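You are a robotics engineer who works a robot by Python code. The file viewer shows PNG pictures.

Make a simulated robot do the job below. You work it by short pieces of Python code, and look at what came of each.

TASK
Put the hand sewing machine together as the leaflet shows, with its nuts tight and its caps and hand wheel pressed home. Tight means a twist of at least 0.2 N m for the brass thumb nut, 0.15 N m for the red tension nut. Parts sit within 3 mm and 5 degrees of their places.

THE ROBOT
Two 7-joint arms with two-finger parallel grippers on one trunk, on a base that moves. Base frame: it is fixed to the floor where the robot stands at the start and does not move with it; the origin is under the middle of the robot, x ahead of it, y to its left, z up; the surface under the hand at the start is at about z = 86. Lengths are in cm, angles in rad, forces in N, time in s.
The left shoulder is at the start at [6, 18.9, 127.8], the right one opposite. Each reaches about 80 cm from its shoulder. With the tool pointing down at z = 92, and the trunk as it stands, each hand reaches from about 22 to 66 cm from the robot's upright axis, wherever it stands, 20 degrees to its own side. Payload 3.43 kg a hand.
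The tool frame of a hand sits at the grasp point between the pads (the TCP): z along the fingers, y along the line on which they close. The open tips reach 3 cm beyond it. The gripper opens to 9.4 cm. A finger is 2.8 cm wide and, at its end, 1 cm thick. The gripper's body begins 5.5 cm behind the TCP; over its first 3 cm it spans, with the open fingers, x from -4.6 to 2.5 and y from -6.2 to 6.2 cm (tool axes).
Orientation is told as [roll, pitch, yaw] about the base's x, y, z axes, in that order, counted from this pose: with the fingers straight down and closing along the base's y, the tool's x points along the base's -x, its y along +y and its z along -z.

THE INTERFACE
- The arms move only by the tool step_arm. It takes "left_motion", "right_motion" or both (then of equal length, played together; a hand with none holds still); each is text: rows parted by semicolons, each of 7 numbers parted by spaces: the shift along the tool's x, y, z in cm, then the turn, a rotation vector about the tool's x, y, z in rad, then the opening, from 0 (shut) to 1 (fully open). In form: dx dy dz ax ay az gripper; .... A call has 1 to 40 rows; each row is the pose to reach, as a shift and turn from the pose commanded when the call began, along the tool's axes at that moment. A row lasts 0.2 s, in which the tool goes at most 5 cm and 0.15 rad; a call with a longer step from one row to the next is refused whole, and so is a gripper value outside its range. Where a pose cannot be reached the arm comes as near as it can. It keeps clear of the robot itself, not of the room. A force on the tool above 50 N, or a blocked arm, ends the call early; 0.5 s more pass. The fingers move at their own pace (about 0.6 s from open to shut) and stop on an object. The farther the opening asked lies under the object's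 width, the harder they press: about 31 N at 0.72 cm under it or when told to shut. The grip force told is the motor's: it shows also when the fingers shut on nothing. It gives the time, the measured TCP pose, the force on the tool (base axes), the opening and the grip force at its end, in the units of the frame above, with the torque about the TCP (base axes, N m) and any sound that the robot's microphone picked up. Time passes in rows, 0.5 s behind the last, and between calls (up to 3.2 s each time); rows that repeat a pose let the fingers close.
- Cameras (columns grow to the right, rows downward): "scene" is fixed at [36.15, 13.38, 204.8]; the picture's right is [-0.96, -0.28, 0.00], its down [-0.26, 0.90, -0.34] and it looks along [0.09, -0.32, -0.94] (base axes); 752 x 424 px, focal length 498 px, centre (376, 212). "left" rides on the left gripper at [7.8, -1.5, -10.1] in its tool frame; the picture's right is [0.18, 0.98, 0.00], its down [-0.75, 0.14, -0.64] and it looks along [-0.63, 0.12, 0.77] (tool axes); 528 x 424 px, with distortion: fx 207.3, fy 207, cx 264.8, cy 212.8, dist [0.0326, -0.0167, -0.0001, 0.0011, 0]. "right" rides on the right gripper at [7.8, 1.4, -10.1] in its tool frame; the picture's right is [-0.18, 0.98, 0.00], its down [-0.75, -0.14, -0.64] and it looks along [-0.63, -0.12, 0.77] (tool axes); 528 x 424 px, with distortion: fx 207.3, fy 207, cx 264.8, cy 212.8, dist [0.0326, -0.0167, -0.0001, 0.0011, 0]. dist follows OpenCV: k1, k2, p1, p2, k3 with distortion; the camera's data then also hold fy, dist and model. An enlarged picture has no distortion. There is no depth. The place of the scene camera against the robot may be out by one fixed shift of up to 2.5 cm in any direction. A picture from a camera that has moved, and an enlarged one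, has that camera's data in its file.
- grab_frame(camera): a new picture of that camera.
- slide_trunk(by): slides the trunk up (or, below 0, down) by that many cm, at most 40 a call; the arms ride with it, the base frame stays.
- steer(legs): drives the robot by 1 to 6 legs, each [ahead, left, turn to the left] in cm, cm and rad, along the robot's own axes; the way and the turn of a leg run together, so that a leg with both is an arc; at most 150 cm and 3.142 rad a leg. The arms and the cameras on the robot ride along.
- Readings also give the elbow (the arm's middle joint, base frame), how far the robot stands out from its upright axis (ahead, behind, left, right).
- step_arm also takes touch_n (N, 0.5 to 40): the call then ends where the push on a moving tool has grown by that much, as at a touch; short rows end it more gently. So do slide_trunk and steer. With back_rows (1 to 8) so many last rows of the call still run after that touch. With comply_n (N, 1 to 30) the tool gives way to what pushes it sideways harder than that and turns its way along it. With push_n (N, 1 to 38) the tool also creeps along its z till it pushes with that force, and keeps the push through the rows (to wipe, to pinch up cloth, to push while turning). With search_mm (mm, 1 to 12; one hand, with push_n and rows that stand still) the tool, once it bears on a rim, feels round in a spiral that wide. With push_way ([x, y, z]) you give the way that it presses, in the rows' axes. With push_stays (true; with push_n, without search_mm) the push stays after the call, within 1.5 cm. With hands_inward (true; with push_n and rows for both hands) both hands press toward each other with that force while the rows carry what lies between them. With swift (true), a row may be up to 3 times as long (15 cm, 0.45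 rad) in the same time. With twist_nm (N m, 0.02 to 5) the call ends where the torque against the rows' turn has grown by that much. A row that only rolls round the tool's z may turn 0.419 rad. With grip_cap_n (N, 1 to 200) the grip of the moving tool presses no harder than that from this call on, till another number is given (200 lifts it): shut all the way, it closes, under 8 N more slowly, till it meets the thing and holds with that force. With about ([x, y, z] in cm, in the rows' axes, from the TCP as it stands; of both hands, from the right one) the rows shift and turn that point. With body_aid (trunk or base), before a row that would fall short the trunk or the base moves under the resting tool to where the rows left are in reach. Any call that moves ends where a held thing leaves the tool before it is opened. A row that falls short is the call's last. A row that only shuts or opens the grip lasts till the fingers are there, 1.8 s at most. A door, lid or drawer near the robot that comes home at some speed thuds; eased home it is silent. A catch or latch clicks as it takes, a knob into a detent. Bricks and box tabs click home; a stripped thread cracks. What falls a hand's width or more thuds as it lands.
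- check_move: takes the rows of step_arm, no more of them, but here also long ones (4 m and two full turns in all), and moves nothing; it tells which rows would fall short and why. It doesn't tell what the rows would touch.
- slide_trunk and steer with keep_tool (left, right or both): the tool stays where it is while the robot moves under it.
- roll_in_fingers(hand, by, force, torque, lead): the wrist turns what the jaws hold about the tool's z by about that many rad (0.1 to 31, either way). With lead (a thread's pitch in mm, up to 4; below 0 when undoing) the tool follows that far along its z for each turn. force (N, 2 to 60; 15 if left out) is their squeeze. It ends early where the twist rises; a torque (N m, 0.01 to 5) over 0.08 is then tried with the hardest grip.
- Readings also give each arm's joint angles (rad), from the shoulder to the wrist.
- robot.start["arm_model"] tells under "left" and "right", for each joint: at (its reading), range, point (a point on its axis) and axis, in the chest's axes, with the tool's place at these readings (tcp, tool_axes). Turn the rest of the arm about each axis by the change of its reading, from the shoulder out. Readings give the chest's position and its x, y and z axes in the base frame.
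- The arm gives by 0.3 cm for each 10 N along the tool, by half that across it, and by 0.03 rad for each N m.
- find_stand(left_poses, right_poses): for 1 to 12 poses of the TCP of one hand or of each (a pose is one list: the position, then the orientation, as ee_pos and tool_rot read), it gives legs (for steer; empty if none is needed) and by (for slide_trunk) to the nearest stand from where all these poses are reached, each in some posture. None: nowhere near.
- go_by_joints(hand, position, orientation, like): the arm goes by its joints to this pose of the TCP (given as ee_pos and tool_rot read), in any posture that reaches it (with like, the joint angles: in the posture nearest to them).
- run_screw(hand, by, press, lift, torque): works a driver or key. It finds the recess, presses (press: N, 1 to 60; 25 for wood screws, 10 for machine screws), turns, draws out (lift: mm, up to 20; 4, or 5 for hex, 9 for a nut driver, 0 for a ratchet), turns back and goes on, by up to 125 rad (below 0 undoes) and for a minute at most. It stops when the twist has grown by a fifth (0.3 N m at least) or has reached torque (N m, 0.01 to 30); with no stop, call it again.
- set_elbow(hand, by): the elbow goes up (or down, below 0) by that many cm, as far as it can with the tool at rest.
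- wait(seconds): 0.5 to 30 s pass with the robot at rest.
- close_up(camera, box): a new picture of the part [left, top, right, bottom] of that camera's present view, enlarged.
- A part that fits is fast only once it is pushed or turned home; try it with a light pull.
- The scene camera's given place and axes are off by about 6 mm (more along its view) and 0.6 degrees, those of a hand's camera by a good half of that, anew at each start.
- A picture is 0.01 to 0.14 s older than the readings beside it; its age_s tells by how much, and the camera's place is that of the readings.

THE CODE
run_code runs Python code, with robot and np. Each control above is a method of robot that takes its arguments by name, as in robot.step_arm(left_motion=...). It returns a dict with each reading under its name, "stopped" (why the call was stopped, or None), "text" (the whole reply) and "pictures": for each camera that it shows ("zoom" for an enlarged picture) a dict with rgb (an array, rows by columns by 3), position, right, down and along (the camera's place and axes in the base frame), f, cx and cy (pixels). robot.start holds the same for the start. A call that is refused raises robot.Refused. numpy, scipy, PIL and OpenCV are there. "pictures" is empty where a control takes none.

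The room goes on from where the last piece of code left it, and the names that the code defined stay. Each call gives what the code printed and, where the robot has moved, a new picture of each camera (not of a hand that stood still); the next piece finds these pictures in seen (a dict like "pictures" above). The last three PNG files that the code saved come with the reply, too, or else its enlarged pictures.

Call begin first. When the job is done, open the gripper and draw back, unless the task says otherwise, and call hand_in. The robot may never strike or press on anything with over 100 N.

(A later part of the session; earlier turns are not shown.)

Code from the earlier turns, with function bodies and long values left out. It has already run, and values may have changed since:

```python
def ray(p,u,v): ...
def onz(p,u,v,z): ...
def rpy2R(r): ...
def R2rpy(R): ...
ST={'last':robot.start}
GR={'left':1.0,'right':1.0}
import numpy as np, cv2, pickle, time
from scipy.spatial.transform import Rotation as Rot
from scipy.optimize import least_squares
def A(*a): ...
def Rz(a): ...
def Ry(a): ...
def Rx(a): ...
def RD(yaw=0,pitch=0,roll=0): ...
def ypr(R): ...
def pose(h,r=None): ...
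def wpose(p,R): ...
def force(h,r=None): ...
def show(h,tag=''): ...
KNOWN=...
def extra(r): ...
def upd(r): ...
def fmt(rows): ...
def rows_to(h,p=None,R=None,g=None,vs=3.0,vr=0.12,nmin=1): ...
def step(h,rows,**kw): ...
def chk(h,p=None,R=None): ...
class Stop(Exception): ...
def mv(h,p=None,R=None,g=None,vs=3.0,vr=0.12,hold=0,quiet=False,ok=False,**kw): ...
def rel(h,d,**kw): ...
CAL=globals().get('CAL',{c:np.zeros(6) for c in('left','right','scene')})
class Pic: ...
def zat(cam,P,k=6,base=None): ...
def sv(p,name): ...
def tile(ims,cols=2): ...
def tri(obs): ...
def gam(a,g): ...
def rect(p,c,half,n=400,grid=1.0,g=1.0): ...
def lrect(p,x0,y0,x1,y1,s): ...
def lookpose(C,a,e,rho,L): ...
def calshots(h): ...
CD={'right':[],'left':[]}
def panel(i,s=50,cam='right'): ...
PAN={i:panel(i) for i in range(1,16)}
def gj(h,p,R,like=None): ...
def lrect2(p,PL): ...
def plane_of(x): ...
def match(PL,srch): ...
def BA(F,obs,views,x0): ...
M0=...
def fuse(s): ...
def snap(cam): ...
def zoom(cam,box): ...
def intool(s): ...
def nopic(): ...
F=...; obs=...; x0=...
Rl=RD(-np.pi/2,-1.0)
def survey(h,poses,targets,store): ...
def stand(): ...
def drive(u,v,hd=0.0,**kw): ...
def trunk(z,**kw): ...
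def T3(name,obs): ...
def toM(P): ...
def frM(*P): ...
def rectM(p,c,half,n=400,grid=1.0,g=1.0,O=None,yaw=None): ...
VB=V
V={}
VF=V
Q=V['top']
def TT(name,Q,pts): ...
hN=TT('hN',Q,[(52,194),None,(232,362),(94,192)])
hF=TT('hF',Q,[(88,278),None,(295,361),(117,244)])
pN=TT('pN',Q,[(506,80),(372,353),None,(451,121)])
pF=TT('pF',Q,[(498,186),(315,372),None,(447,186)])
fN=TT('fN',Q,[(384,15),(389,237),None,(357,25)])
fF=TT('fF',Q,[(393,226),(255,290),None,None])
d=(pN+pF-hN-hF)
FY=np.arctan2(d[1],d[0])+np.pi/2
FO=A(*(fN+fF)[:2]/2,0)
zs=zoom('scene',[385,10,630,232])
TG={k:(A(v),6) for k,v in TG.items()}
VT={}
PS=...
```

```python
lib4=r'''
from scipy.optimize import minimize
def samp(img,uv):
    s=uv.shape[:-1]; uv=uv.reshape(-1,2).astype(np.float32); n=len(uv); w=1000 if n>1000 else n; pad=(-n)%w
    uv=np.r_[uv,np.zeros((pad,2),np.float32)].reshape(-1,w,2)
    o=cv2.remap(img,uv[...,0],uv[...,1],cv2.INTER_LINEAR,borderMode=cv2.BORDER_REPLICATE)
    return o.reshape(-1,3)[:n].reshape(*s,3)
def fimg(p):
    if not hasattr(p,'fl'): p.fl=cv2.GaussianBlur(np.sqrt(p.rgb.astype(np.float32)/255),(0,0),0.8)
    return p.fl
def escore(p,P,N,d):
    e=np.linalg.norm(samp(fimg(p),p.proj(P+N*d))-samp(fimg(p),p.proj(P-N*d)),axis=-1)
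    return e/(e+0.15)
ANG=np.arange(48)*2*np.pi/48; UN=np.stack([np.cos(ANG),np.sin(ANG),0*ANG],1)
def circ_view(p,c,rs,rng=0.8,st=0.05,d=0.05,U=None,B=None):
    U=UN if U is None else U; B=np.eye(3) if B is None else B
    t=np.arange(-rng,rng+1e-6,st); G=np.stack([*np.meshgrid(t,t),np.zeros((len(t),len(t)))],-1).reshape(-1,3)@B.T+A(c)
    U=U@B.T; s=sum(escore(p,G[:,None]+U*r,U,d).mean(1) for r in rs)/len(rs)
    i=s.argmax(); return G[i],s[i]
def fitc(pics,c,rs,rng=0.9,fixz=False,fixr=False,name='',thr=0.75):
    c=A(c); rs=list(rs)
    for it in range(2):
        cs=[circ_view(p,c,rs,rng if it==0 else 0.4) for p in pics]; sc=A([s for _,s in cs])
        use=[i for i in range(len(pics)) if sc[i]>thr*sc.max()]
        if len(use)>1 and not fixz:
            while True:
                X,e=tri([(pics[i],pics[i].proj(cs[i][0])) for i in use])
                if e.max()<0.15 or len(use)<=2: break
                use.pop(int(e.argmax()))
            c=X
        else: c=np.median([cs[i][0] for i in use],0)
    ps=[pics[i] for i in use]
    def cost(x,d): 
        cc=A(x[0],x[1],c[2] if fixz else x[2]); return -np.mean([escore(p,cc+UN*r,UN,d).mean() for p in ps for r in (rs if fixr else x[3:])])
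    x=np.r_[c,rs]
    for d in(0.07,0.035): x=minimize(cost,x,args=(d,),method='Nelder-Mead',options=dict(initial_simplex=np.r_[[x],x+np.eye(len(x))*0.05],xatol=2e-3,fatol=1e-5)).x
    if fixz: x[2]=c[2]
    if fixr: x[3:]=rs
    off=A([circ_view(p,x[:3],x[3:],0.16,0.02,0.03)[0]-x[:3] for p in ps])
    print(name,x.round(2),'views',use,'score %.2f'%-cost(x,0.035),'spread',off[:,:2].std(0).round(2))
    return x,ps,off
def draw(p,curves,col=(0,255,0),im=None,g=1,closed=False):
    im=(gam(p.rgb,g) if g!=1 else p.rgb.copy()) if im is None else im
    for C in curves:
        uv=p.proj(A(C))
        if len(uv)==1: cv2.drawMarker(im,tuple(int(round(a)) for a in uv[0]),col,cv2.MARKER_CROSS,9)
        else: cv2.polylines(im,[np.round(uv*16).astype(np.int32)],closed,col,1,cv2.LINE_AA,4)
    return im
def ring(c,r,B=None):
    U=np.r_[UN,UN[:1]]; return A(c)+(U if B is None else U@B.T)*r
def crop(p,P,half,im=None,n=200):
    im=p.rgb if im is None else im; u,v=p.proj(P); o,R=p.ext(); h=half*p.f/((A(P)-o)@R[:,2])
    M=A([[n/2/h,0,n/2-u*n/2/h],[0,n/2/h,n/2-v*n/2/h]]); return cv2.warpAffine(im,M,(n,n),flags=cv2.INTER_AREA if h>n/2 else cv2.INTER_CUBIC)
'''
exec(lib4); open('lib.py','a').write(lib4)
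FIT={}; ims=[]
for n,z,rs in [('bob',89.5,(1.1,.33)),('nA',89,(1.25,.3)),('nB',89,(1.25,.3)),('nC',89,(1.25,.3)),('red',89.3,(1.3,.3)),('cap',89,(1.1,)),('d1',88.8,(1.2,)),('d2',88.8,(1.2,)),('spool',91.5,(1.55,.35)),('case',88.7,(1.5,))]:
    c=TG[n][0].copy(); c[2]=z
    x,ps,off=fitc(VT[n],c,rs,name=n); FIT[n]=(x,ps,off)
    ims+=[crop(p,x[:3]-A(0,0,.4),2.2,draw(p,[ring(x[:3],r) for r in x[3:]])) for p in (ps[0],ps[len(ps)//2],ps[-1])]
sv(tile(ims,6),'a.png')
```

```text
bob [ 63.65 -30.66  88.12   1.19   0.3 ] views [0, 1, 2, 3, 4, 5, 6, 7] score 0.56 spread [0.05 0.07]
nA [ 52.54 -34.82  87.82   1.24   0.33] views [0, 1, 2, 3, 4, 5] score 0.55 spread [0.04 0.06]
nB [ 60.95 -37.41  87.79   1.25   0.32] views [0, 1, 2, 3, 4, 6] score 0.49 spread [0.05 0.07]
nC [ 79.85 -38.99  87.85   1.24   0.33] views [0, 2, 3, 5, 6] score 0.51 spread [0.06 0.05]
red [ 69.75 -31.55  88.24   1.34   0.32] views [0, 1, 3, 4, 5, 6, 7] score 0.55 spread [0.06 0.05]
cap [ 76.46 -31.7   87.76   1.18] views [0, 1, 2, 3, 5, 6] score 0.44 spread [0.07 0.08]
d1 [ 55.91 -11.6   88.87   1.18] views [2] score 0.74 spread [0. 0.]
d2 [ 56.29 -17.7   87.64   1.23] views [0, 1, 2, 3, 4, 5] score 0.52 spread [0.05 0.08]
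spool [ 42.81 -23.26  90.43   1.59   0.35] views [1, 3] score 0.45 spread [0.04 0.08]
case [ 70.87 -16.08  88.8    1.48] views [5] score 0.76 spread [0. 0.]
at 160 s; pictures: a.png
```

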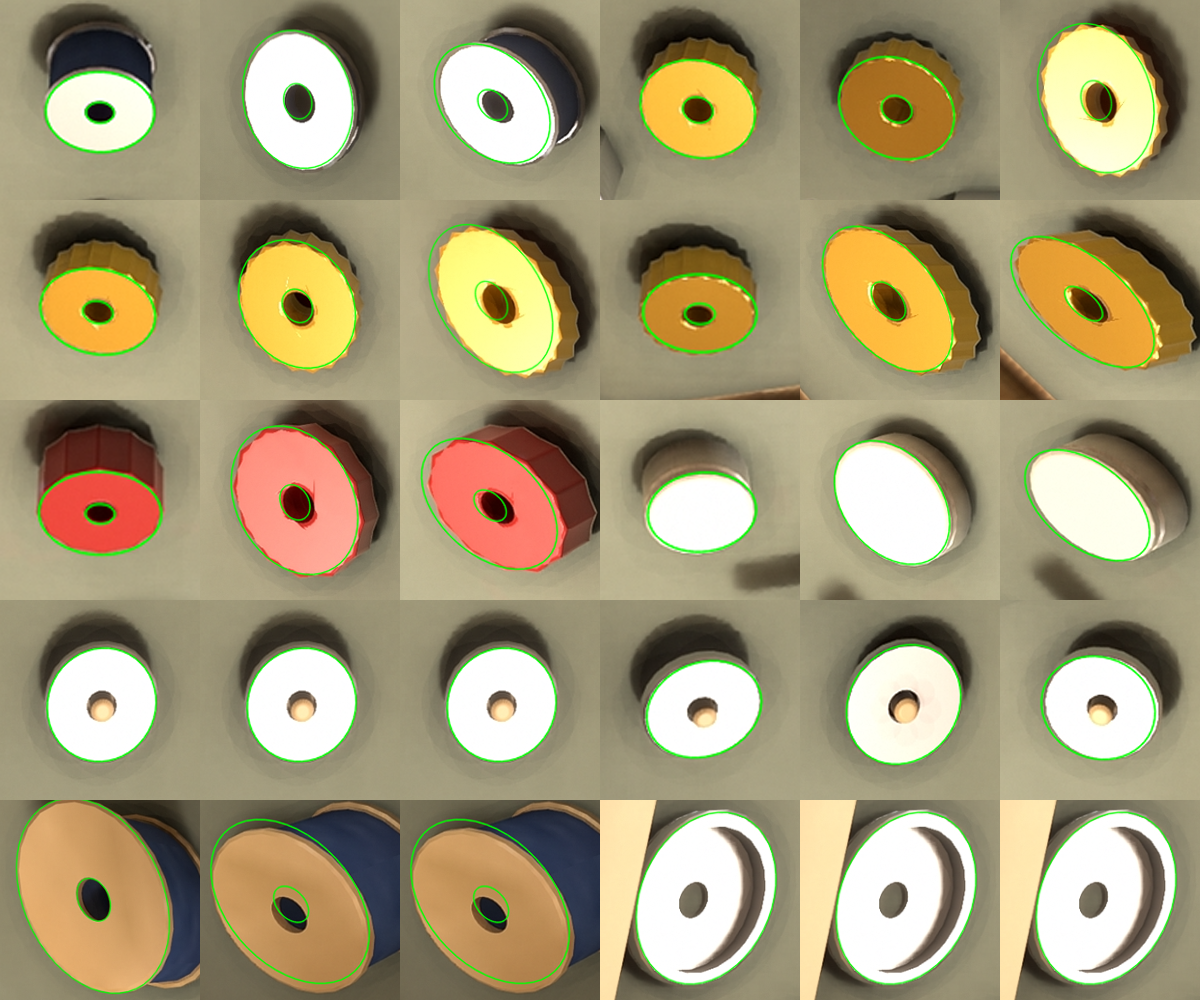

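```python
for n,z,rs in [('d1',87.65,(1.23,)),('spool',90.4,(1.55,.35))]:
    c=FIT[n][0][:3].copy(); c[2]=z; FIT[n]=fitc(VT[n],c,rs,name=n)
OBS=[]  # (pic, key, uv)
for n in 'bob nA nB nC red d1 d2 spool'.split():
    x,ps,off=FIT[n]
    for p in ps:
        c,s=circ_view(p,x[:3],x[3:],0.25,0.0125,0.035); OBS.append((p,n,p.proj(c)))
Q=VB['slot']
for n,pts in dict(sNR=[(176,202),(270,143),(222,296),(208,184)],sNL=[(396,157),(332,329),(250,87),(385,232)],sFL=[(408,277),(240,352),(359,92),(358,307)],sFR=[(199,316),(170,171),(321,302),(188,263)],pin=[None,(449,225),(85,210),(340,111)]).items():
    OBS+=[(q,n,A(p)) for q,p in zip(Q,pts) if p]
Q=VF['top']
for n,pts in dict(st=[(261,176),(297,178),(231,180),(263,200)],nh=[(120,219),None,(262,316),(141,194)],ph=[(419,147),(324,304),None,(384,149)]).items():
    OBS+=[(q,n,A(p)) for q,p in zip(Q,pts) if p]
def jointBA(OBS,leaf=True):
    keys=sorted({k for _,k,_ in OBS}); vk=lambda p:tuple(p.tool['right'][0].round(2)); vs=sorted({vk(p) for p,_,_ in OBS})
    X0=A([tri([(p,uv) for p,k,uv in OBS if k==kk])[0] for kk in keys])
    vi=np.array([vs.index(vk(p)) for p,_,_ in OBS]); ki=np.array([keys.index(k) for _,k,_ in OBS])
    P0=A([p.p0 for p,_,_ in OBS]); Rr=A([p.R0 for p,_,_ in OBS]); nn=A([((uv[0]-p.cx)/p.f,(uv[1]-p.cy)/p.fy) for p,_,uv in OBS])
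    lo=obs[obs[:,0]<9]; lvi=lo[:,0].astype(int); lfk=lo[:,1].astype(int); lP0=A([CD['right'][i][1][0].p0 for i in range(9)]); lR0=A([CD['right'][i][1][0].R0 for i in range(9)])
    nv=len(vs); nk=len(keys); nf=len(F); pri=A(.04,.04,.04,.001,.001,.001)
    def res(x):
        cal=x[:6]; nz=x[6:6+6*nv].reshape(nv,6); X=x[6+6*nv:6+6*nv+3*nk].reshape(nk,3); y=x[6+6*nv+3*nk:]
        c=cal+nz[vi]; o=P0+np.einsum('nij,nj->ni',Rr,c[:,:3]); R=Rr@Rot.from_rotvec(c[:,3:]).as_matrix()
        q=np.einsum('ni,nij->nj',X[ki]-o,R); e=(q[:,:2]/q[:,2:]-nn)/8e-4; e=e/np.sqrt(np.sqrt(1+(e**2).sum(1,keepdims=True)/4))
        out=[e.ravel(),(nz/pri).ravel()]
        if leaf:
            PL=plane_of(np.r_[y[:3],0]); lz=y[3:57].reshape(9,6); f=y[57:].reshape(nf,2)
            c=cal+lz; o=lP0+np.einsum('nij,nj->ni',lR0,c[:,:3]); R=lR0@Rot.from_rotvec(c[:,3:]).as_matrix()
            P=PL[0]+f[:,:1]*PL[1]+f[:,1:]*PL[2]; q=np.einsum('ni,nij->nj',P[lfk]-o[lvi],R[lvi]); e=(q[:,:2]/q[:,2:]-lo[:,2:])/3e-4
            out+=[e.ravel(),(lz/pri).ravel(),(f-F).ravel()/5]
        return np.concatenate(out)
    x=np.r_[CAL['right'],np.zeros(6*nv),X0.ravel()]
    if leaf: x=np.r_[x,x0[18:21],np.zeros(54),F.ravel()]
    s=least_squares(res,x,x_scale='jac',max_nfev=20); cov=np.linalg.inv(s.jac.T@s.jac)
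    print('cal',s.x[:6].round(4),'sd',np.sqrt(np.diag(cov))[:6].round(4).tolist(),'rms',s.fun[:2*len(OBS)].std(),'mount',M0['right'][0]+M0['right'][1]@s.x[:3])
    nz=s.x[6:6+6*nv].reshape(nv,6); print((nz*A(1,1,1,100,100,100)).std(0))
    return s.x[:6],dict(zip(keys,s.x[6+6*nv:6+6*nv+3*nk].reshape(nk,3))),dict(zip(vs,nz))
c1,X1,NZ=jointBA(OBS,False); c2,X2,NZ=jointBA(OBS,True)
for k in X2: print(k,X1[k].round(2),X2[k].round(2))
for k,v in NZ.items(): print(A(k),v*A(1,1,1,100,100,100))
nopic()
```

```text
d1 [ 56.27 -11.59  87.4    1.27] views [1, 2, 3, 4] score 0.52 spread [0.08 0.03]
spool [ 42.77 -23.41  90.53   1.59   0.33] views [0, 2, 3, 4, 5] score 0.57 spread [0.04 0.05]
cal [-0.161  0.094 -1.175  0.001 -0.001 -0.001] sd [0.0327, 0.402, 0.4699, 0.0014, 0.0015, 0.0017] rms 0.4293153531282374 mount [  8.481   1.428 -11.051]
[0.021 0.015 0.014 0.025 0.048 0.036]
cal [-0.149 -0.258 -0.745  0.001 -0.001 -0.002] sd [0.0172, 0.0609, 0.0899, 0.0005, 0.0008, 0.0009] rms 0.4346639261197388 mount [  8.472   1.439 -10.495]
[0.022 0.015 0.015 0.028 0.048 0.035]
bob [ 63.68 -30.69  88.58] [ 63.69 -30.69  88.03]
d1 [ 56.24 -11.69  88.09] [ 56.24 -11.69  87.53]
d2 [ 56.31 -17.68  88.1 ] [ 56.31 -17.68  87.55]
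nA [ 52.51 -34.84  88.3 ] [ 52.52 -34.84  87.75]
nB [ 60.92 -37.42  88.29] [ 60.94 -37.42  87.74]
nC [ 80.01 -39.1   88.25] [ 80.03 -39.09  87.7 ]
nh [49.72  8.17 96.63] [49.73  8.18 96.1 ]
ph [49.45 25.48 96.73] [49.45 25.48 96.19]
pin [47.04 60.35 90.9 ] [47.04 60.35 90.37]
red [ 69.79 -31.58  88.7 ] [ 69.8  -31.57  88.15]
sFL [51.92 61.35 89.68] [51.91 61.36 89.16]
sFR [51.26 57.73 89.7 ] [51.26 57.74 89.18]
sNL [50.04 61.68 89.74] [50.04 61.69 89.22]
sNR [49.41 58.08 89.72] [49.41 58.08 89.2 ]
spool [ 42.7  -23.4   91.05] [ 42.71 -23.41  90.49]
st [ 48.39  17.16 102.99] [ 48.4   17.16 102.45]
[ 41.8  -25.14 111.69] [ 0.014 -0.006 -0.013  0.007  0.012  0.032]
[ 44.04  16.87 115.93] [ 0.035 -0.011 -0.013  0.012  0.071  0.021]
[ 46.02  59.97 100.89] [-0.019 -0.022  0.002  0.04  -0.043  0.009]
[ 46.91  59.07 101.99] [ 0.021  0.017 -0.003 -0.019  0.021  0.037]
[ 47.93 -23.9  110.95] [-0.025  0.002 -0.009  0.003 -0.071  0.089]
[ 47.97 -30.1  111.01] [-0.013  0.022 -0.013 -0.035  0.012  0.021]
[ 48.04  60.03 101.05] [-0.     0.017  0.008 -0.027  0.018 -0.024]
[ 49.93  12.05 116.99] [-0.003  0.029  0.021 -0.047  0.014 -0.011]
[ 50.09  21.95 117.04] [-0.018  0.004  0.018  0.012 -0.017 -0.024]
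[ 52.93  58.85 100.97] [ 0.012 -0.017 -0.011  0.031  0.024 -0.003]
[ 53.87  17.03 115.87] [-0.011 -0.002 -0.009  0.021 -0.027  0.015]
[ 54.07 -32.03 110.15] [ 0.013 -0.017  0.034  0.005  0.01  -0.016]
[ 54.11 -13.83 111.74] [-0.048 -0.001 -0.019  0.006 -0.108 -0.075]
[ 61.88 -21.82 112.07] [-0.021 -0.006  0.009 -0.032 -0.044 -0.012]
[ 62.12 -24.04 111.93] [ 0.019 -0.016 -0.008  0.044  0.056 -0.03 ]
[ 63.03 -30.1  111.11] [ 0.023 -0.02  -0.02   0.046  0.068 -0.01 ]
at 160 s; pictures: n.png
```

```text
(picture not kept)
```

```python
CAL['right']=c2.copy()
Q=VT['block']
def TS(name,Q,pts,s): return T3(name,[(q,(A(p)+0.5)/s-0.5) for q,p in zip(Q,pts) if p is not None])
nbt=TS('nbtop',Q,[None,None,(140,223),(152,230),(158,153),(203,195),(127,172)],.75)
nbb=TS('nbb',Q,[None,None,(145,148),(98,162),(169,87),(170,166)],.75)
gt=TS('gear',Q,[None,(232,156),(232,152),(238,152),(212,181)],.75)
TS('bFR',Q,[None,None,None,(62,189),(136,75),(192,209)],.75); TS('bNR',Q,[None,None,None,(65,141),(166,56),(131,203)],.75)
sv(tile([gam(v.rgb,1.3) for v in VT['case'][2:6]],2),'a.png')
sv(tile([crop(v,A(54.2,-39,87.6),2.6,n=260) for v in VT['dog']],3),'b.png')
```

```text
nbtop [ 67.18 -18.49  99.85] [0.1  0.06 0.05 0.1  0.06]
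nbb [ 67.3  -18.51  91.03] [0.05 0.16 0.13 0.01]
gear [ 67.2  -11.57  93.58] [0.17 0.1  0.05 0.04]
bFR [ 68.91 -20.47  91.01] [0.14 0.2  0.15]
bNR [ 65.82 -20.57  91.12] [0.07 0.42 0.4 ]
at 160 s; pictures: a.png, b.png
```

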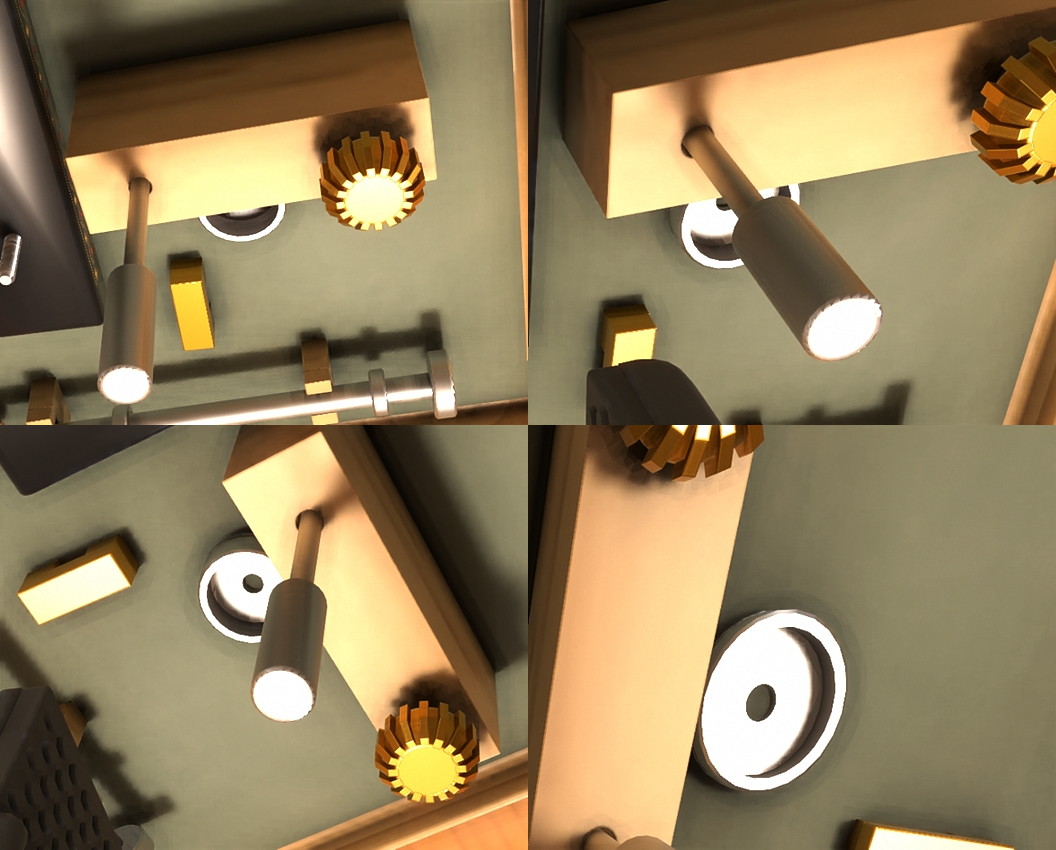

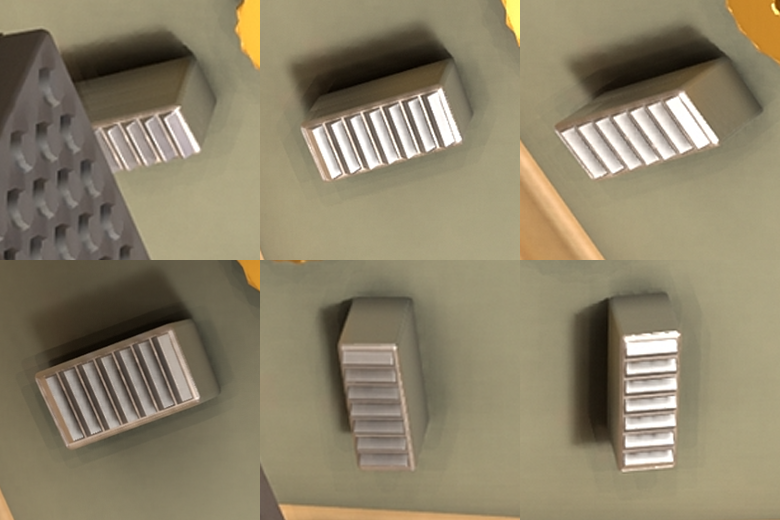

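```python
Q=VT['case'][2:6]
h=TT('casehole',Q,[None,None,(253,158),(234,278)])
x,ps,off=fitc(Q,[h[0],h[1],h[2]+0.8],(1.55,1.3),rng=0.5,thr=0.3,name='case'); FIT['case']=(x,ps,off)
ims=[crop(p,x[:3],2.2,draw(p,[ring(x[:3],r) for r in x[3:]])) for p in Q]
sv(tile(ims,4),'a.png')
sv(tile([cv2.resize(PAN[2][20:330,60:446],None,fx=1.5,fy=1.5,interpolation=cv2.INTER_CUBIC),cv2.resize(PAN[3][150:460,40:426],None,fx=1.5,fy=1.5,interpolation=cv2.INTER_CUBIC)]),'b.png')
sv(tile([rect(v,[54.2,-39,88.2],2,360,grid=0.5) for v in VT['dog'][1:]],3),'c.png')
```

```text
casehole [ 71.14 -16.05  86.77] [0.05 0.05]
case [ 71.15 -16.07  87.73   1.52   1.3 ] views [0, 1, 2, 3] score 0.33 spread [0.03 0.07]
at 160 s; pictures: a.png, b.png, c.png
```

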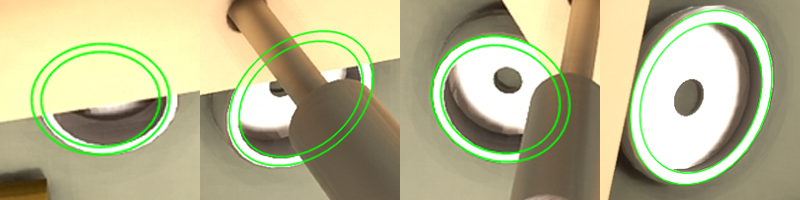

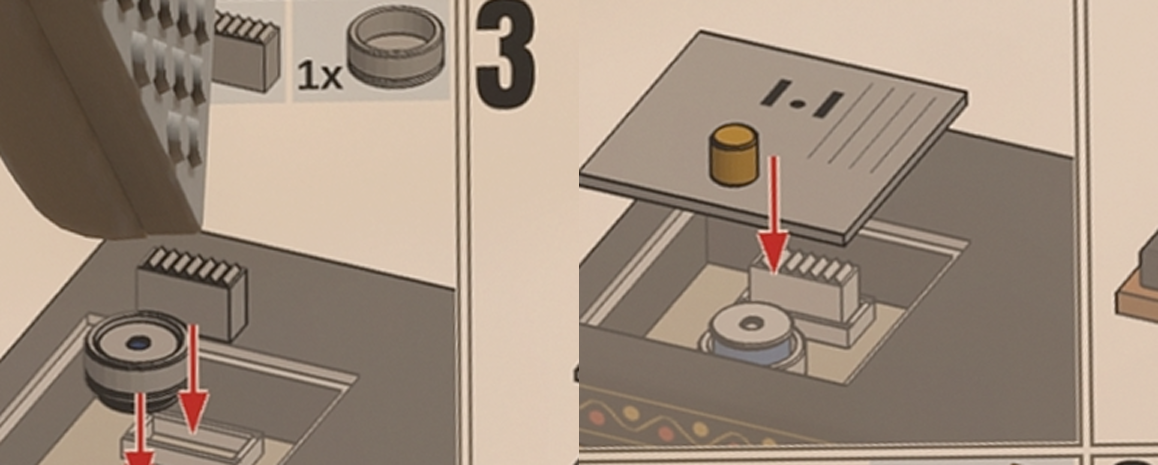

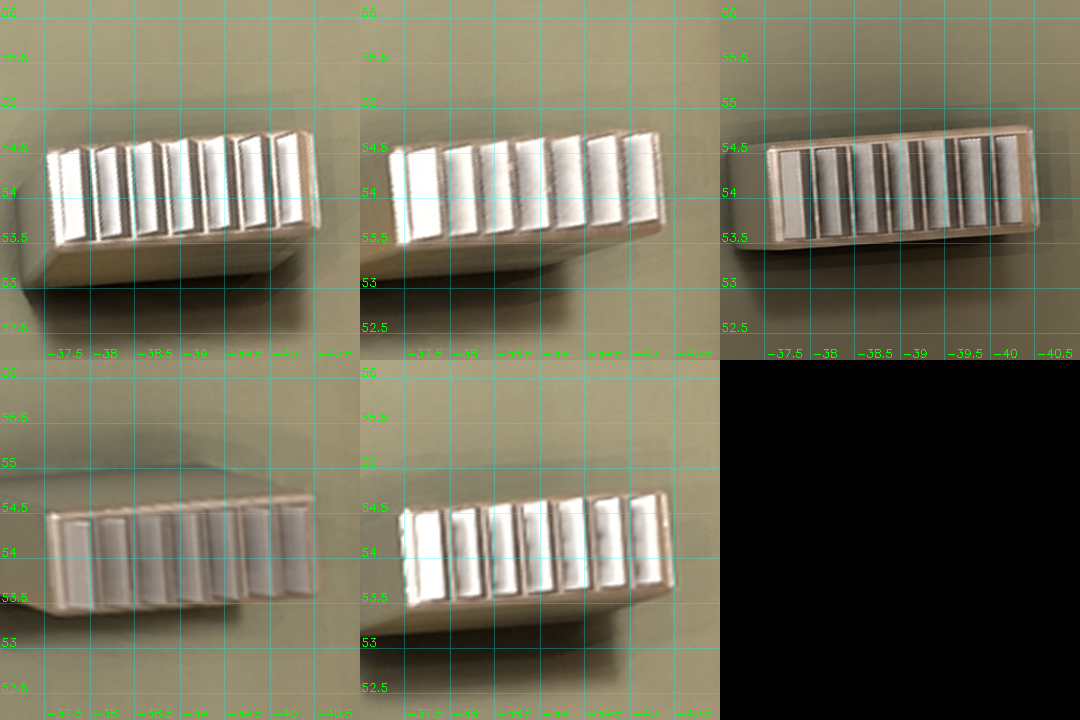

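```python
S=snap('scene'); o,_=S.ext()
Pc=A(52,20,124); yv=o-(Pc-A(8,0,0)); yv/=np.linalg.norm(yv); zv=A(1,0,0)-yv*yv[0]; zv/=np.linalg.norm(zv)
Rs=np.stack([np.cross(yv,zv),yv,zv],1)
print(chk('left',Pc,Rs))
gj('left',Pc,Rs)
S=snap('scene'); pl,Rl=pose('left'); z=zat('scene',pl-Rl[:,2]*8+Rl[:,0]*2,2.6,S)
import copy
def rect_any(p,O,e_up,e_left,half,n=600,grid=1,g=1,c=(0,0,0)):
    B=np.stack([e_up,e_left,np.cross(e_up,e_left)],1); q=copy.copy(p); q.p0=B.T@(p.p0-A(O)); q.R0=B.T@p.R0
    return rect(q,A(c),half,n,grid,g)
sv(rect_any(z,pl,Rl[:,2],Rl[:,0],14,840,2,0.7,c=(-9,2,0)),'a.png')
```

```text
left hand would fall short: row 8, 9, 10, 11 (row 8: joint 2, 5, 6 at its end (1 is at the shoulder); short by 0.9 cm and 0.209 rad; another posture of the arm reaches the last pose; with body_aid the robot looks for a place from which the rows are in reach)
Traceback (most recent call last):
  File "code36", line 6, in <module>
    gj('left',Pc,Rs)
    ~~^^^^^^^^^^^^^^
  File "code15", line 5, in gj
    r=upd(robot.go_by_joints(hand=h,position=P,orientation=O,**kw)); show(h); print(r[h+'_joint angles']); return r
          ~~~~~~~~~~~~~~~~~~^^^^^^^^^^^^^^^^^^^^^^^^^^^^^^^^^^^^^^
Refused: it found no way there; nothing moved
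at 160 s; pictures: scene
```

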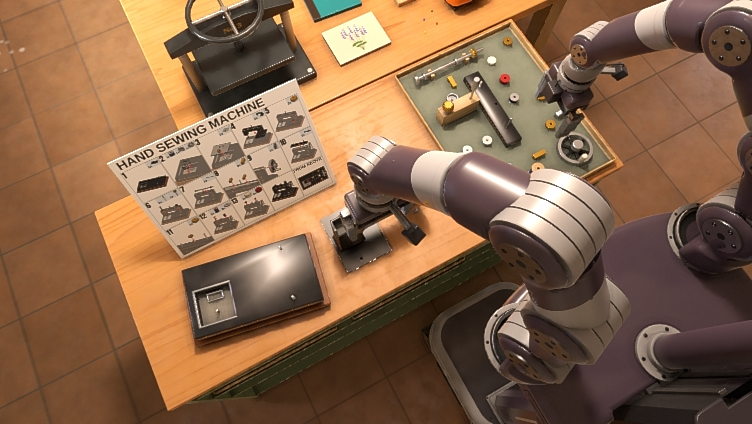

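```python
mv('right',[48,-26,120],RD(1.4),quiet=True)
mv('left',[50,6,110],RD(0),quiet=True)
for R_ in (RD(1.3,-1.1),RD(1.2,-1.0),RD(1.0,-1.0)):
    c=chk('right',[48,-14,124],R_); print(c[:100])
    if c.startswith('every'): mv('right',[48,-14,124],R_); break
pl,Rl=pose('left'); z=zat('right',pl-Rl[:,2]*8+Rl[:,0]*2,2.2)
sv(rect_any(z,pl,-Rl[:,2],-Rl[:,0],14,840,2,0.7,c=(9,-2,0)),'a.png')
```

```text
right hand would fall short: row 6 (row 6: joint 6 at its end (1 is at the shoulder); short by 2.1 c
every row is in reach
 R p [ 48.   -14.02 124.17] ypr [ 1.204 -1.    -0.003] w 9.4 gf 0.0 F [0.4 0.2 0.1] M [-0.01  0.01  0.  ] 
Traceback (most recent call last):
  File "code37", line 8, in <module>
    sv(rect_any(z,pl,-Rl[:,2],-Rl[:,0],14,840,2,0.7,c=(9,-2,0)),'a.png')
       ^^^^^^^^
NameError: name 'rect_any' is not defined
at 166 s; pictures: scene, right, left, 529_zoom.png
```

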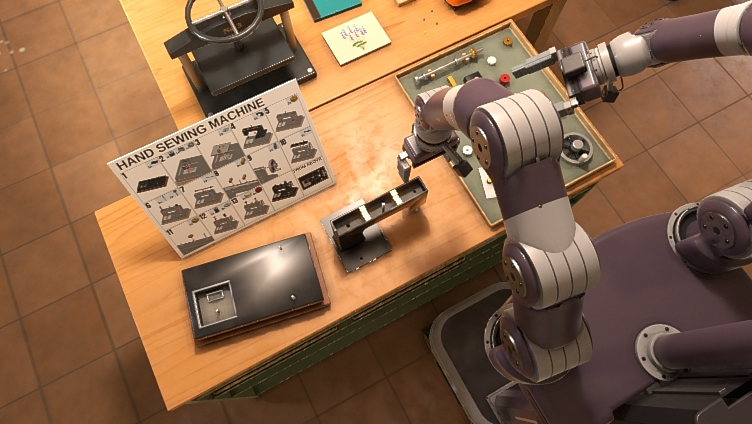

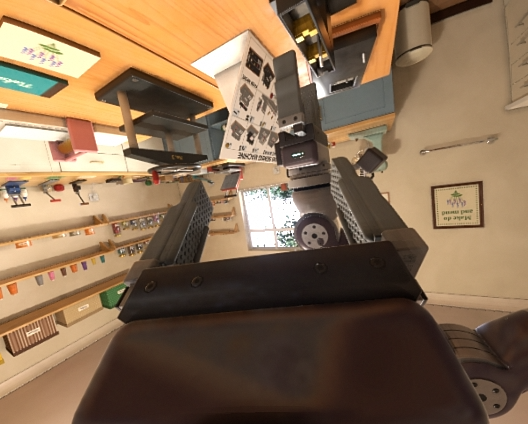

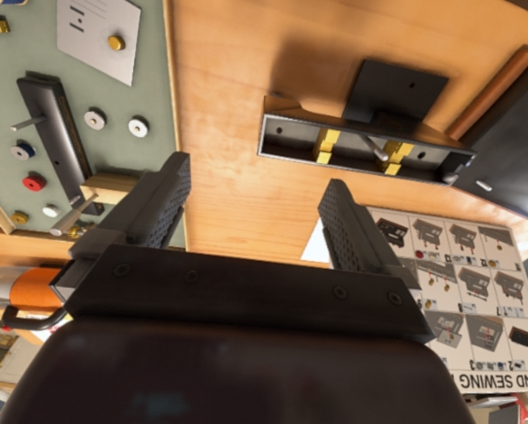

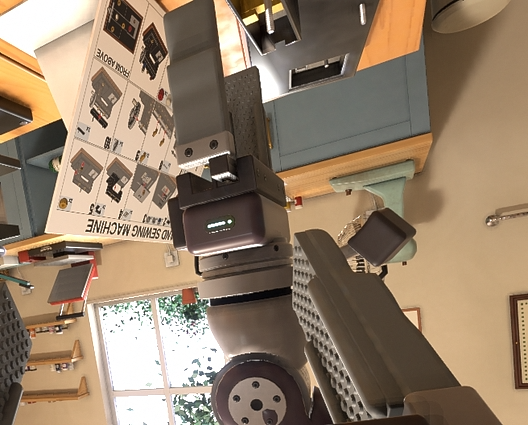

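```python
lib5=r'''
import copy
def rect_any(p,O,e_up,e_left,half,n=600,grid=1,g=1,c=(0,0,0)):
    B=np.stack([e_up,e_left,np.cross(e_up,e_left)],1); q=copy.copy(p); q.p0=B.T@(p.p0-A(O)); q.R0=B.T@p.R0
    return rect(q,A(c),half,n,grid,g)
def T3(name,obs):
    X,e=tri(obs); print(name,X.round(2),e.round(2)); return X
def TT(name,Q,pts): return T3(name,[(q,p) for q,p in zip(Q,pts) if p is not None])
'''
exec(lib5); open('lib.py','a').write(lib5)
mv('right',[41,-12,127],RD(1.2,-1.05))
pl,Rl=pose('left'); z=zat('right',pl-Rl[:,2]*8+Rl[:,0]*2,2.2)
sv(rect_any(z,pl,-Rl[:,2],-Rl[:,0],14,700,2,0.7,c=(9,-2,0)),'a.png')
```

```text
R p [ 40.99 -12.03 126.83] ypr [ 1.19  -1.039  0.005] w 9.4 gf 0.1 F [ 0.6  0.6 -0.1] M [-0.01  0.01  0.03]
at 167 s; pictures: scene, right, a.png
```

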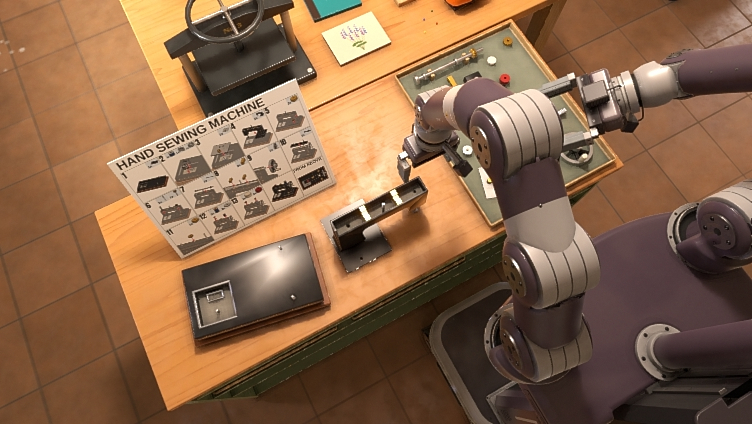

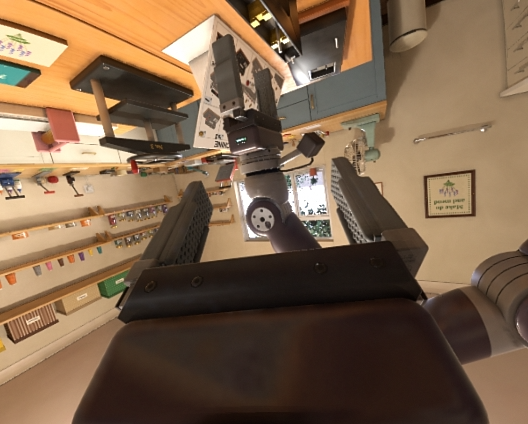

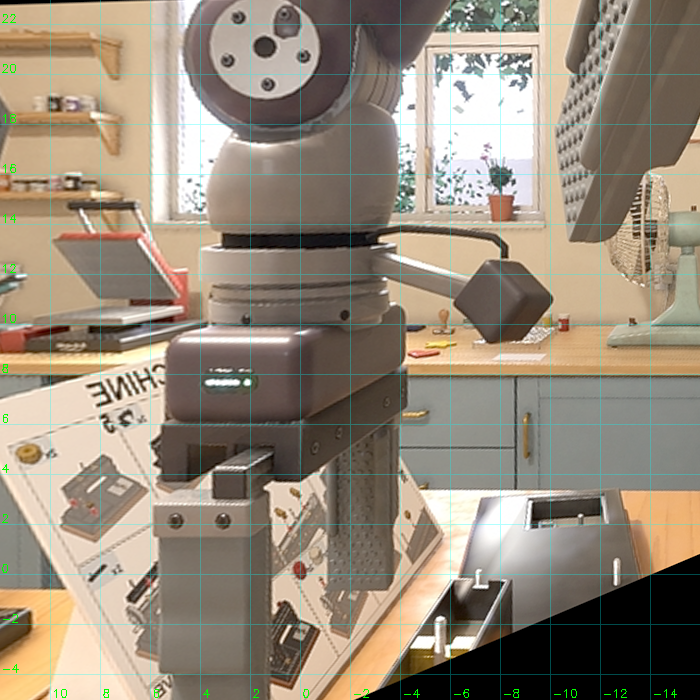

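```python
mv('left',[41,24,122],RD(0),quiet=True)
mv('right',[46,-22,120],RD(0),quiet=True); print(ST['last']['right_joint angles'])
mv('right',[50.5,-29.8,104],RD(0),g=0.0,hold=4)
z=zoom('right',[205,130,325,226]); sv(z,'a.png'); ZCLOSED=z
mv('right',[57,-30.5,92],RD(0),hold=2)
r=mv('right',[57,-30.5,88.6],vs=0.15,touch_n=3); 
r=upd(robot.wait(seconds=1)); show('right')
rel('right',[0,0,3],hold=1)
```

```text
[-0.129, 0.342, 0.042, 2.033, -0.003, 0.721, 0.145]
 R p [ 50.59 -29.7  104.01] ypr [-0.003  0.002 -0.002] w 0.0 gf 22.0 F [0.3 0.4 0.2] M [-0.04 -0.01 -0.01] 
 R p [ 57.05 -30.37  91.96] ypr [0.004 0.    0.001] w 0.0 gf 22.1 F [ 0.9 -0.6  0.6] M [-0.03 -0.    0.  ] 
   > stopped in row 20 (right hand): the force on the tool changed by as much as was asked; the commanded pose now lies on the row's line, as far along as the tool got
 R p [ 57.09 -30.49  89.42] ypr [0.004 0.    0.001] w 0.0 gf 22.2 F [-0.1  0.8  1.3] M [-0.03  0.04  0.01] STOP: stopped in row 20 (right hand): the force on the tool changed by as much as was asked; the commanded pose now lies on the row's line, as far along as the tool got
 R p [ 57.09 -30.49  89.42] ypr [0.004 0.    0.001] w 0.0 gf 22.8 F [-0.6  0.5  0. ] M [-0.03  0.06  0.  ] 
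 R p [ 56.92 -30.6   92.35] ypr [ 0.004 -0.002  0.001] w 0.0 gf 21.7 F [0.1 0.4 0.1] M [-0.02 -0.02  0.02]
at 183 s; pictures: scene, right, left, a.png
```

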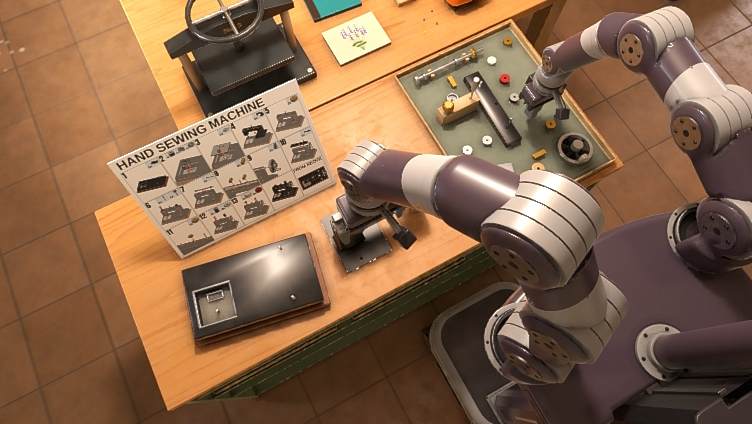

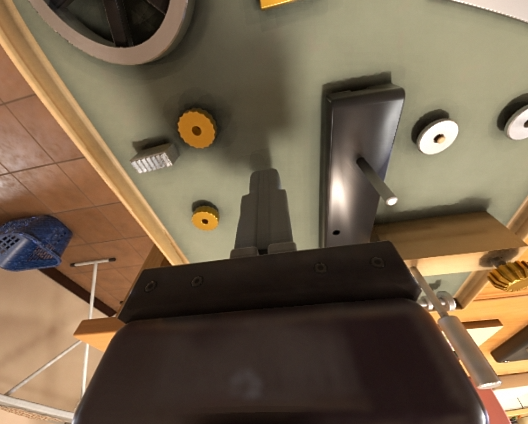

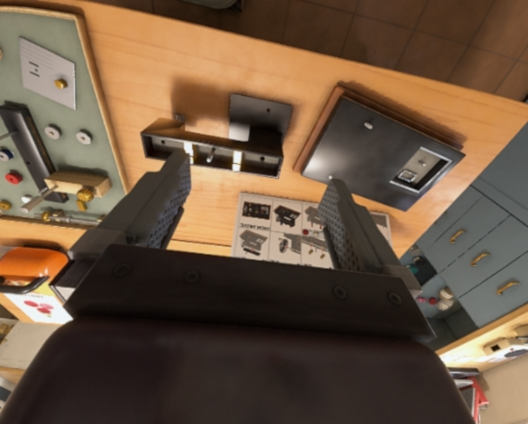

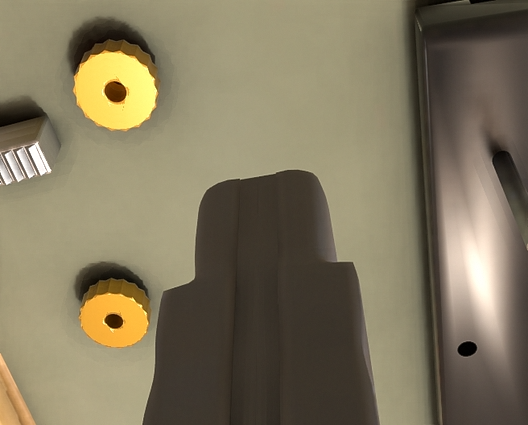

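```python
TIP=2.97; FLOOR=86.45
mv('right',[52,-28,118],RD(0),g=0.5,quiet=True)
c,a=stand(); drive(1,-24,0.0)
mv('right',[48,-38,118],RD(0),quiet=True)
r=upd(robot.steer(legs=[[0,0,1.45]],keep_tool='right')); print(stand(),r['stopped']); show('right'); show('left'); print(r['right_joint angles'],r['stands out'])
```

```text
stand [  0.8 -24.2 130. ] 0.001 
(array([  0.867, -24.024, 130.24 ]), np.float64(1.4415011114599448)) None
 R p [ 47.86 -38.27 117.94] ypr [-0.015  0.002 -0.001] w 4.71 gf 0.0 F [-0.1 -0.5  1.3] M [0.01 0.   0.01] 
 L p [-25.78  15.84 121.93] ypr [ 1.434 -0.002  0.   ] w 9.41 gf 0.2 F [-0.5  0.5 -0.4] M [ 0.01  0.   -0.02] 
[2.014, 0.237, 0.23, 2.035, -0.002, 0.639, -0.559] [41.3, 25.2, 37.7, 54.0]
at 200 s; pictures: scene, right, left
```

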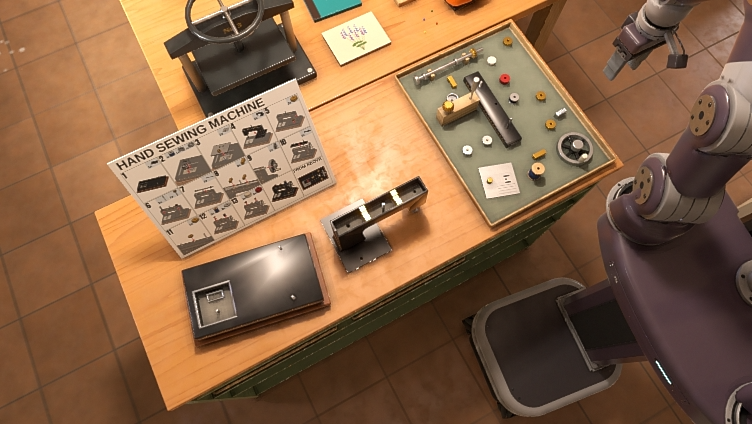

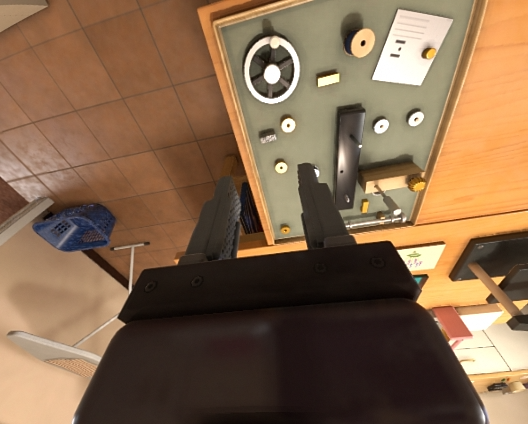

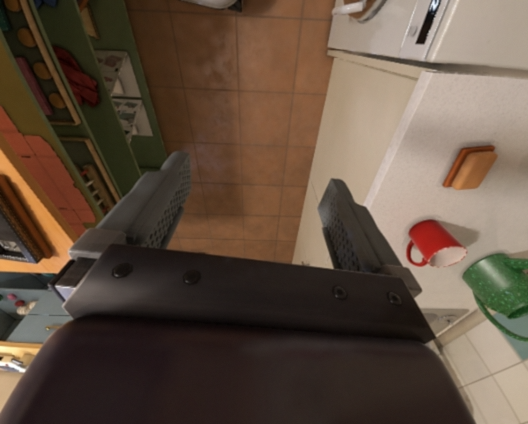

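```python
b=snap('left'); print(b.onz(425,70,88),b.onz(365,205,88),b.onz(333,52,0),b.onz(292,262,0))
mv('left',[-10,12,122],RD(1.45),quiet=True); print(ST['last']['stands out'])
HD=np.pi/2
drive(5,-30,HD)
print(chk('right',[71.45,-16.07,112],RD(0)))
mv('right',[71.45,-16.07,112],RD(0),g=4.6/9.4,hold=2); print(ST['last']['right_joint angles'],ST['last']['right_elbow'])
print(chk('right',[71.45,-16.07,89.8],RD(0)))
z=zat('right',FIT['case'][0][:3],4); x=FIT['case'][0]
sv(draw(z,[ring(x[:3],x[3]),ring(x[:3],x[4]),ring(nbt,0.6)]),'a.png')
```

```text
[-53.424  10.869  88.   ] [-53.831  40.169  88.   ] [-59.944  11.584   0.   ] [-62.952 181.423   0.   ]
[39.0, 25.2, 26.1, 54.0]
stand [  5.4 -29.8 130.2] 1.572 
every row is in reach
 R p [ 71.08 -16.06 111.99] ypr [ 0.004 -0.002 -0.003] w 4.59 gf 0.0 F [-0.1  0.1  0.5] M [-0.01 -0.01 -0.02] 
[1.407, 0.763, 0.141, 1.431, -0.005, 0.805, 0.166] [20.35, -48.66, 148.6]
every row is in reach
at 207 s; pictures: scene, right, left, a.png
```

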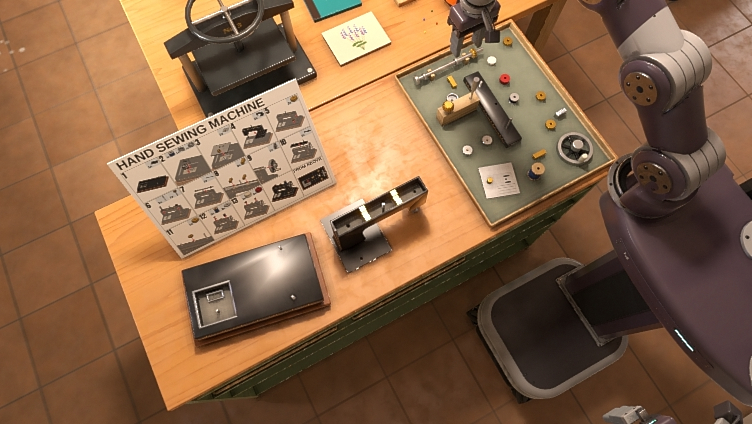

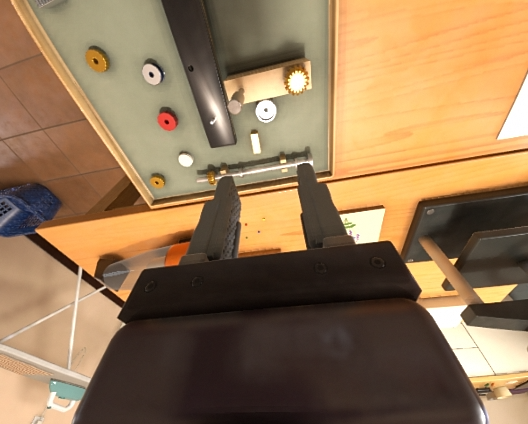

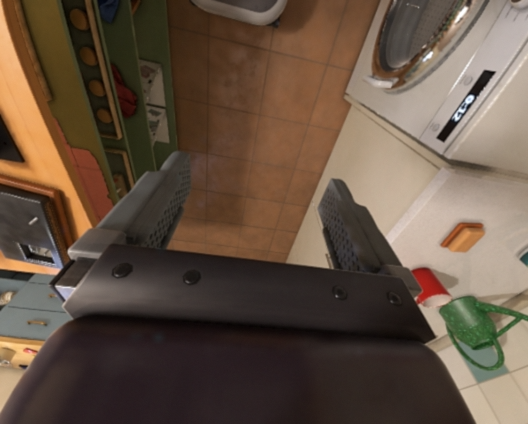

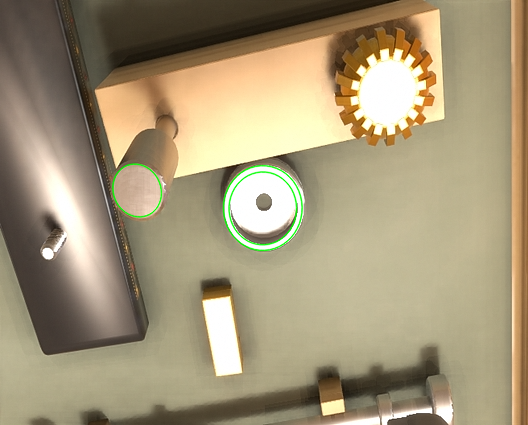

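```python
lib6=r'''
def fpose(h): return snap(h).tp
def nudge(h,d,w=(0,0,0),hold=1,g=None,vs=1.0,**kw):
    """shift by d (table axes), turn by rotvec w (table axes), from the commanded pose"""
    R=pose(h)[1]; d=R.T@A(d); w=R.T@A(w); n=max(1,int(np.ceil(np.linalg.norm(d)/vs)),int(np.ceil(np.linalg.norm(w)/0.08)))
    g=GR[h] if g is None else g
    rows=[list(d*(i+1)/n)+list(w*(i+1)/n)+[g] for i in range(n)]
    return step(h,rows+[rows[-1]]*hold,**kw)
def goto(h,p,R=None,tol=0.07,n=3,quiet=False,**kw):
    p=A(p)
    if np.linalg.norm(pose(h)[0]-p)>0.5 or (R is not None and Rot.from_matrix(R@pose(h)[1].T).magnitude()>0.03) or 'g' in kw: mv(h,p,R,quiet=True,hold=1,**kw)
    for i in range(n+1):
        q,Rq=fpose(h); e=p-q; w=np.zeros(3) if R is None else Rot.from_matrix(R@Rq.T).as_rotvec()
        if (np.abs(e).max()<tol and np.linalg.norm(w)<0.006) or i==n: break
        if np.linalg.norm(e)>1.5: raise Stop('far off')
        r=nudge(h,e*(1 if i==0 else 0.8),w if np.linalg.norm(w)>0.003 else (0,0,0))
        if r['stopped']: raise Stop(r['stopped'])
    if not quiet: print('goto',q.round(2),'err',e.round(2),w.round(3))
def down(h,dz,touch=4,vs=0.3,**kw):
    r=nudge(h,[0,0,-dz],vs=max(vs,dz/39),hold=0,touch_n=touch,**kw); st=bool(r['stopped']); show2(h); return st
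def show2(h,tag=''):
    r=ST['last']; p,R=pose(h); F,M=force(h)
    print(tag,h[0].upper(),p.round(2),'ypr',ypr(R).round(3),'w',r[h+'_gripper_width'],'gf',r[h+'_grip_force'],'F',F.round(1),'M',M.round(2),'STOPPED' if r.get('stopped') else '')
show=show2
def extra(r):
    for l in r['text'].split('\n'):
        if not l.startswith(KNOWN) and l.strip(): print('   >',l.replace('the force on the tool changed by as much as was asked; the commanded pose now lies on the row\'s line, as far along as the tool got','touch'))
def grip(h,w,cap=None,n=4):
    kw={} if cap is None else {'grip_cap_n':cap}
    r=step(h,[[0,0,0,0,0,0,w/9.4]]*n,**kw); show2(h,'grip'); return r
def still(h,n=5):
    r=step(h,[[0,0,0,0,0,0,GR[h]]]*n); return force(h)
'''
exec(lib6); open('lib.py','a').write(lib6)
cs=FIT['case'][0]
goto('right',[cs[0]+0.3,cs[1],101],RD(0))
z1=zat('right',cs[:3],4); c1_,s_=circ_view(z1,cs[:3],cs[3:],0.3,0.02,0.035); print(c1_,s_)
down('right',6,vs=0.5)
goto('right',[cs[0]+0.3,cs[1],95],RD(0))
z=zat('right',cs[:3],3)
sv(tile([draw(q,[ring(cs[:3],cs[3]),ring(cs[:3],cs[4])]) for q in(z1,z)]),'a.png')
```

```text
goto [ 71.45 -16.   101.  ] err [ 0.01 -0.07 -0.  ] [-0.003 -0.003 -0.001]
[ 71.153 -15.987  87.729] 0.5092272
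 R [ 71.35 -16.    95.11] ypr [0.001 0.004 0.001] w 4.59 gf 0.0 F [-0.3 -0.8  0.3] M [0.02 0.01 0.01] 
goto [ 71.45 -16.01  95.03] err [ 0.01 -0.06 -0.03] [ 0.     0.005 -0.002]
at 213 s; pictures: scene, right, a.png
```

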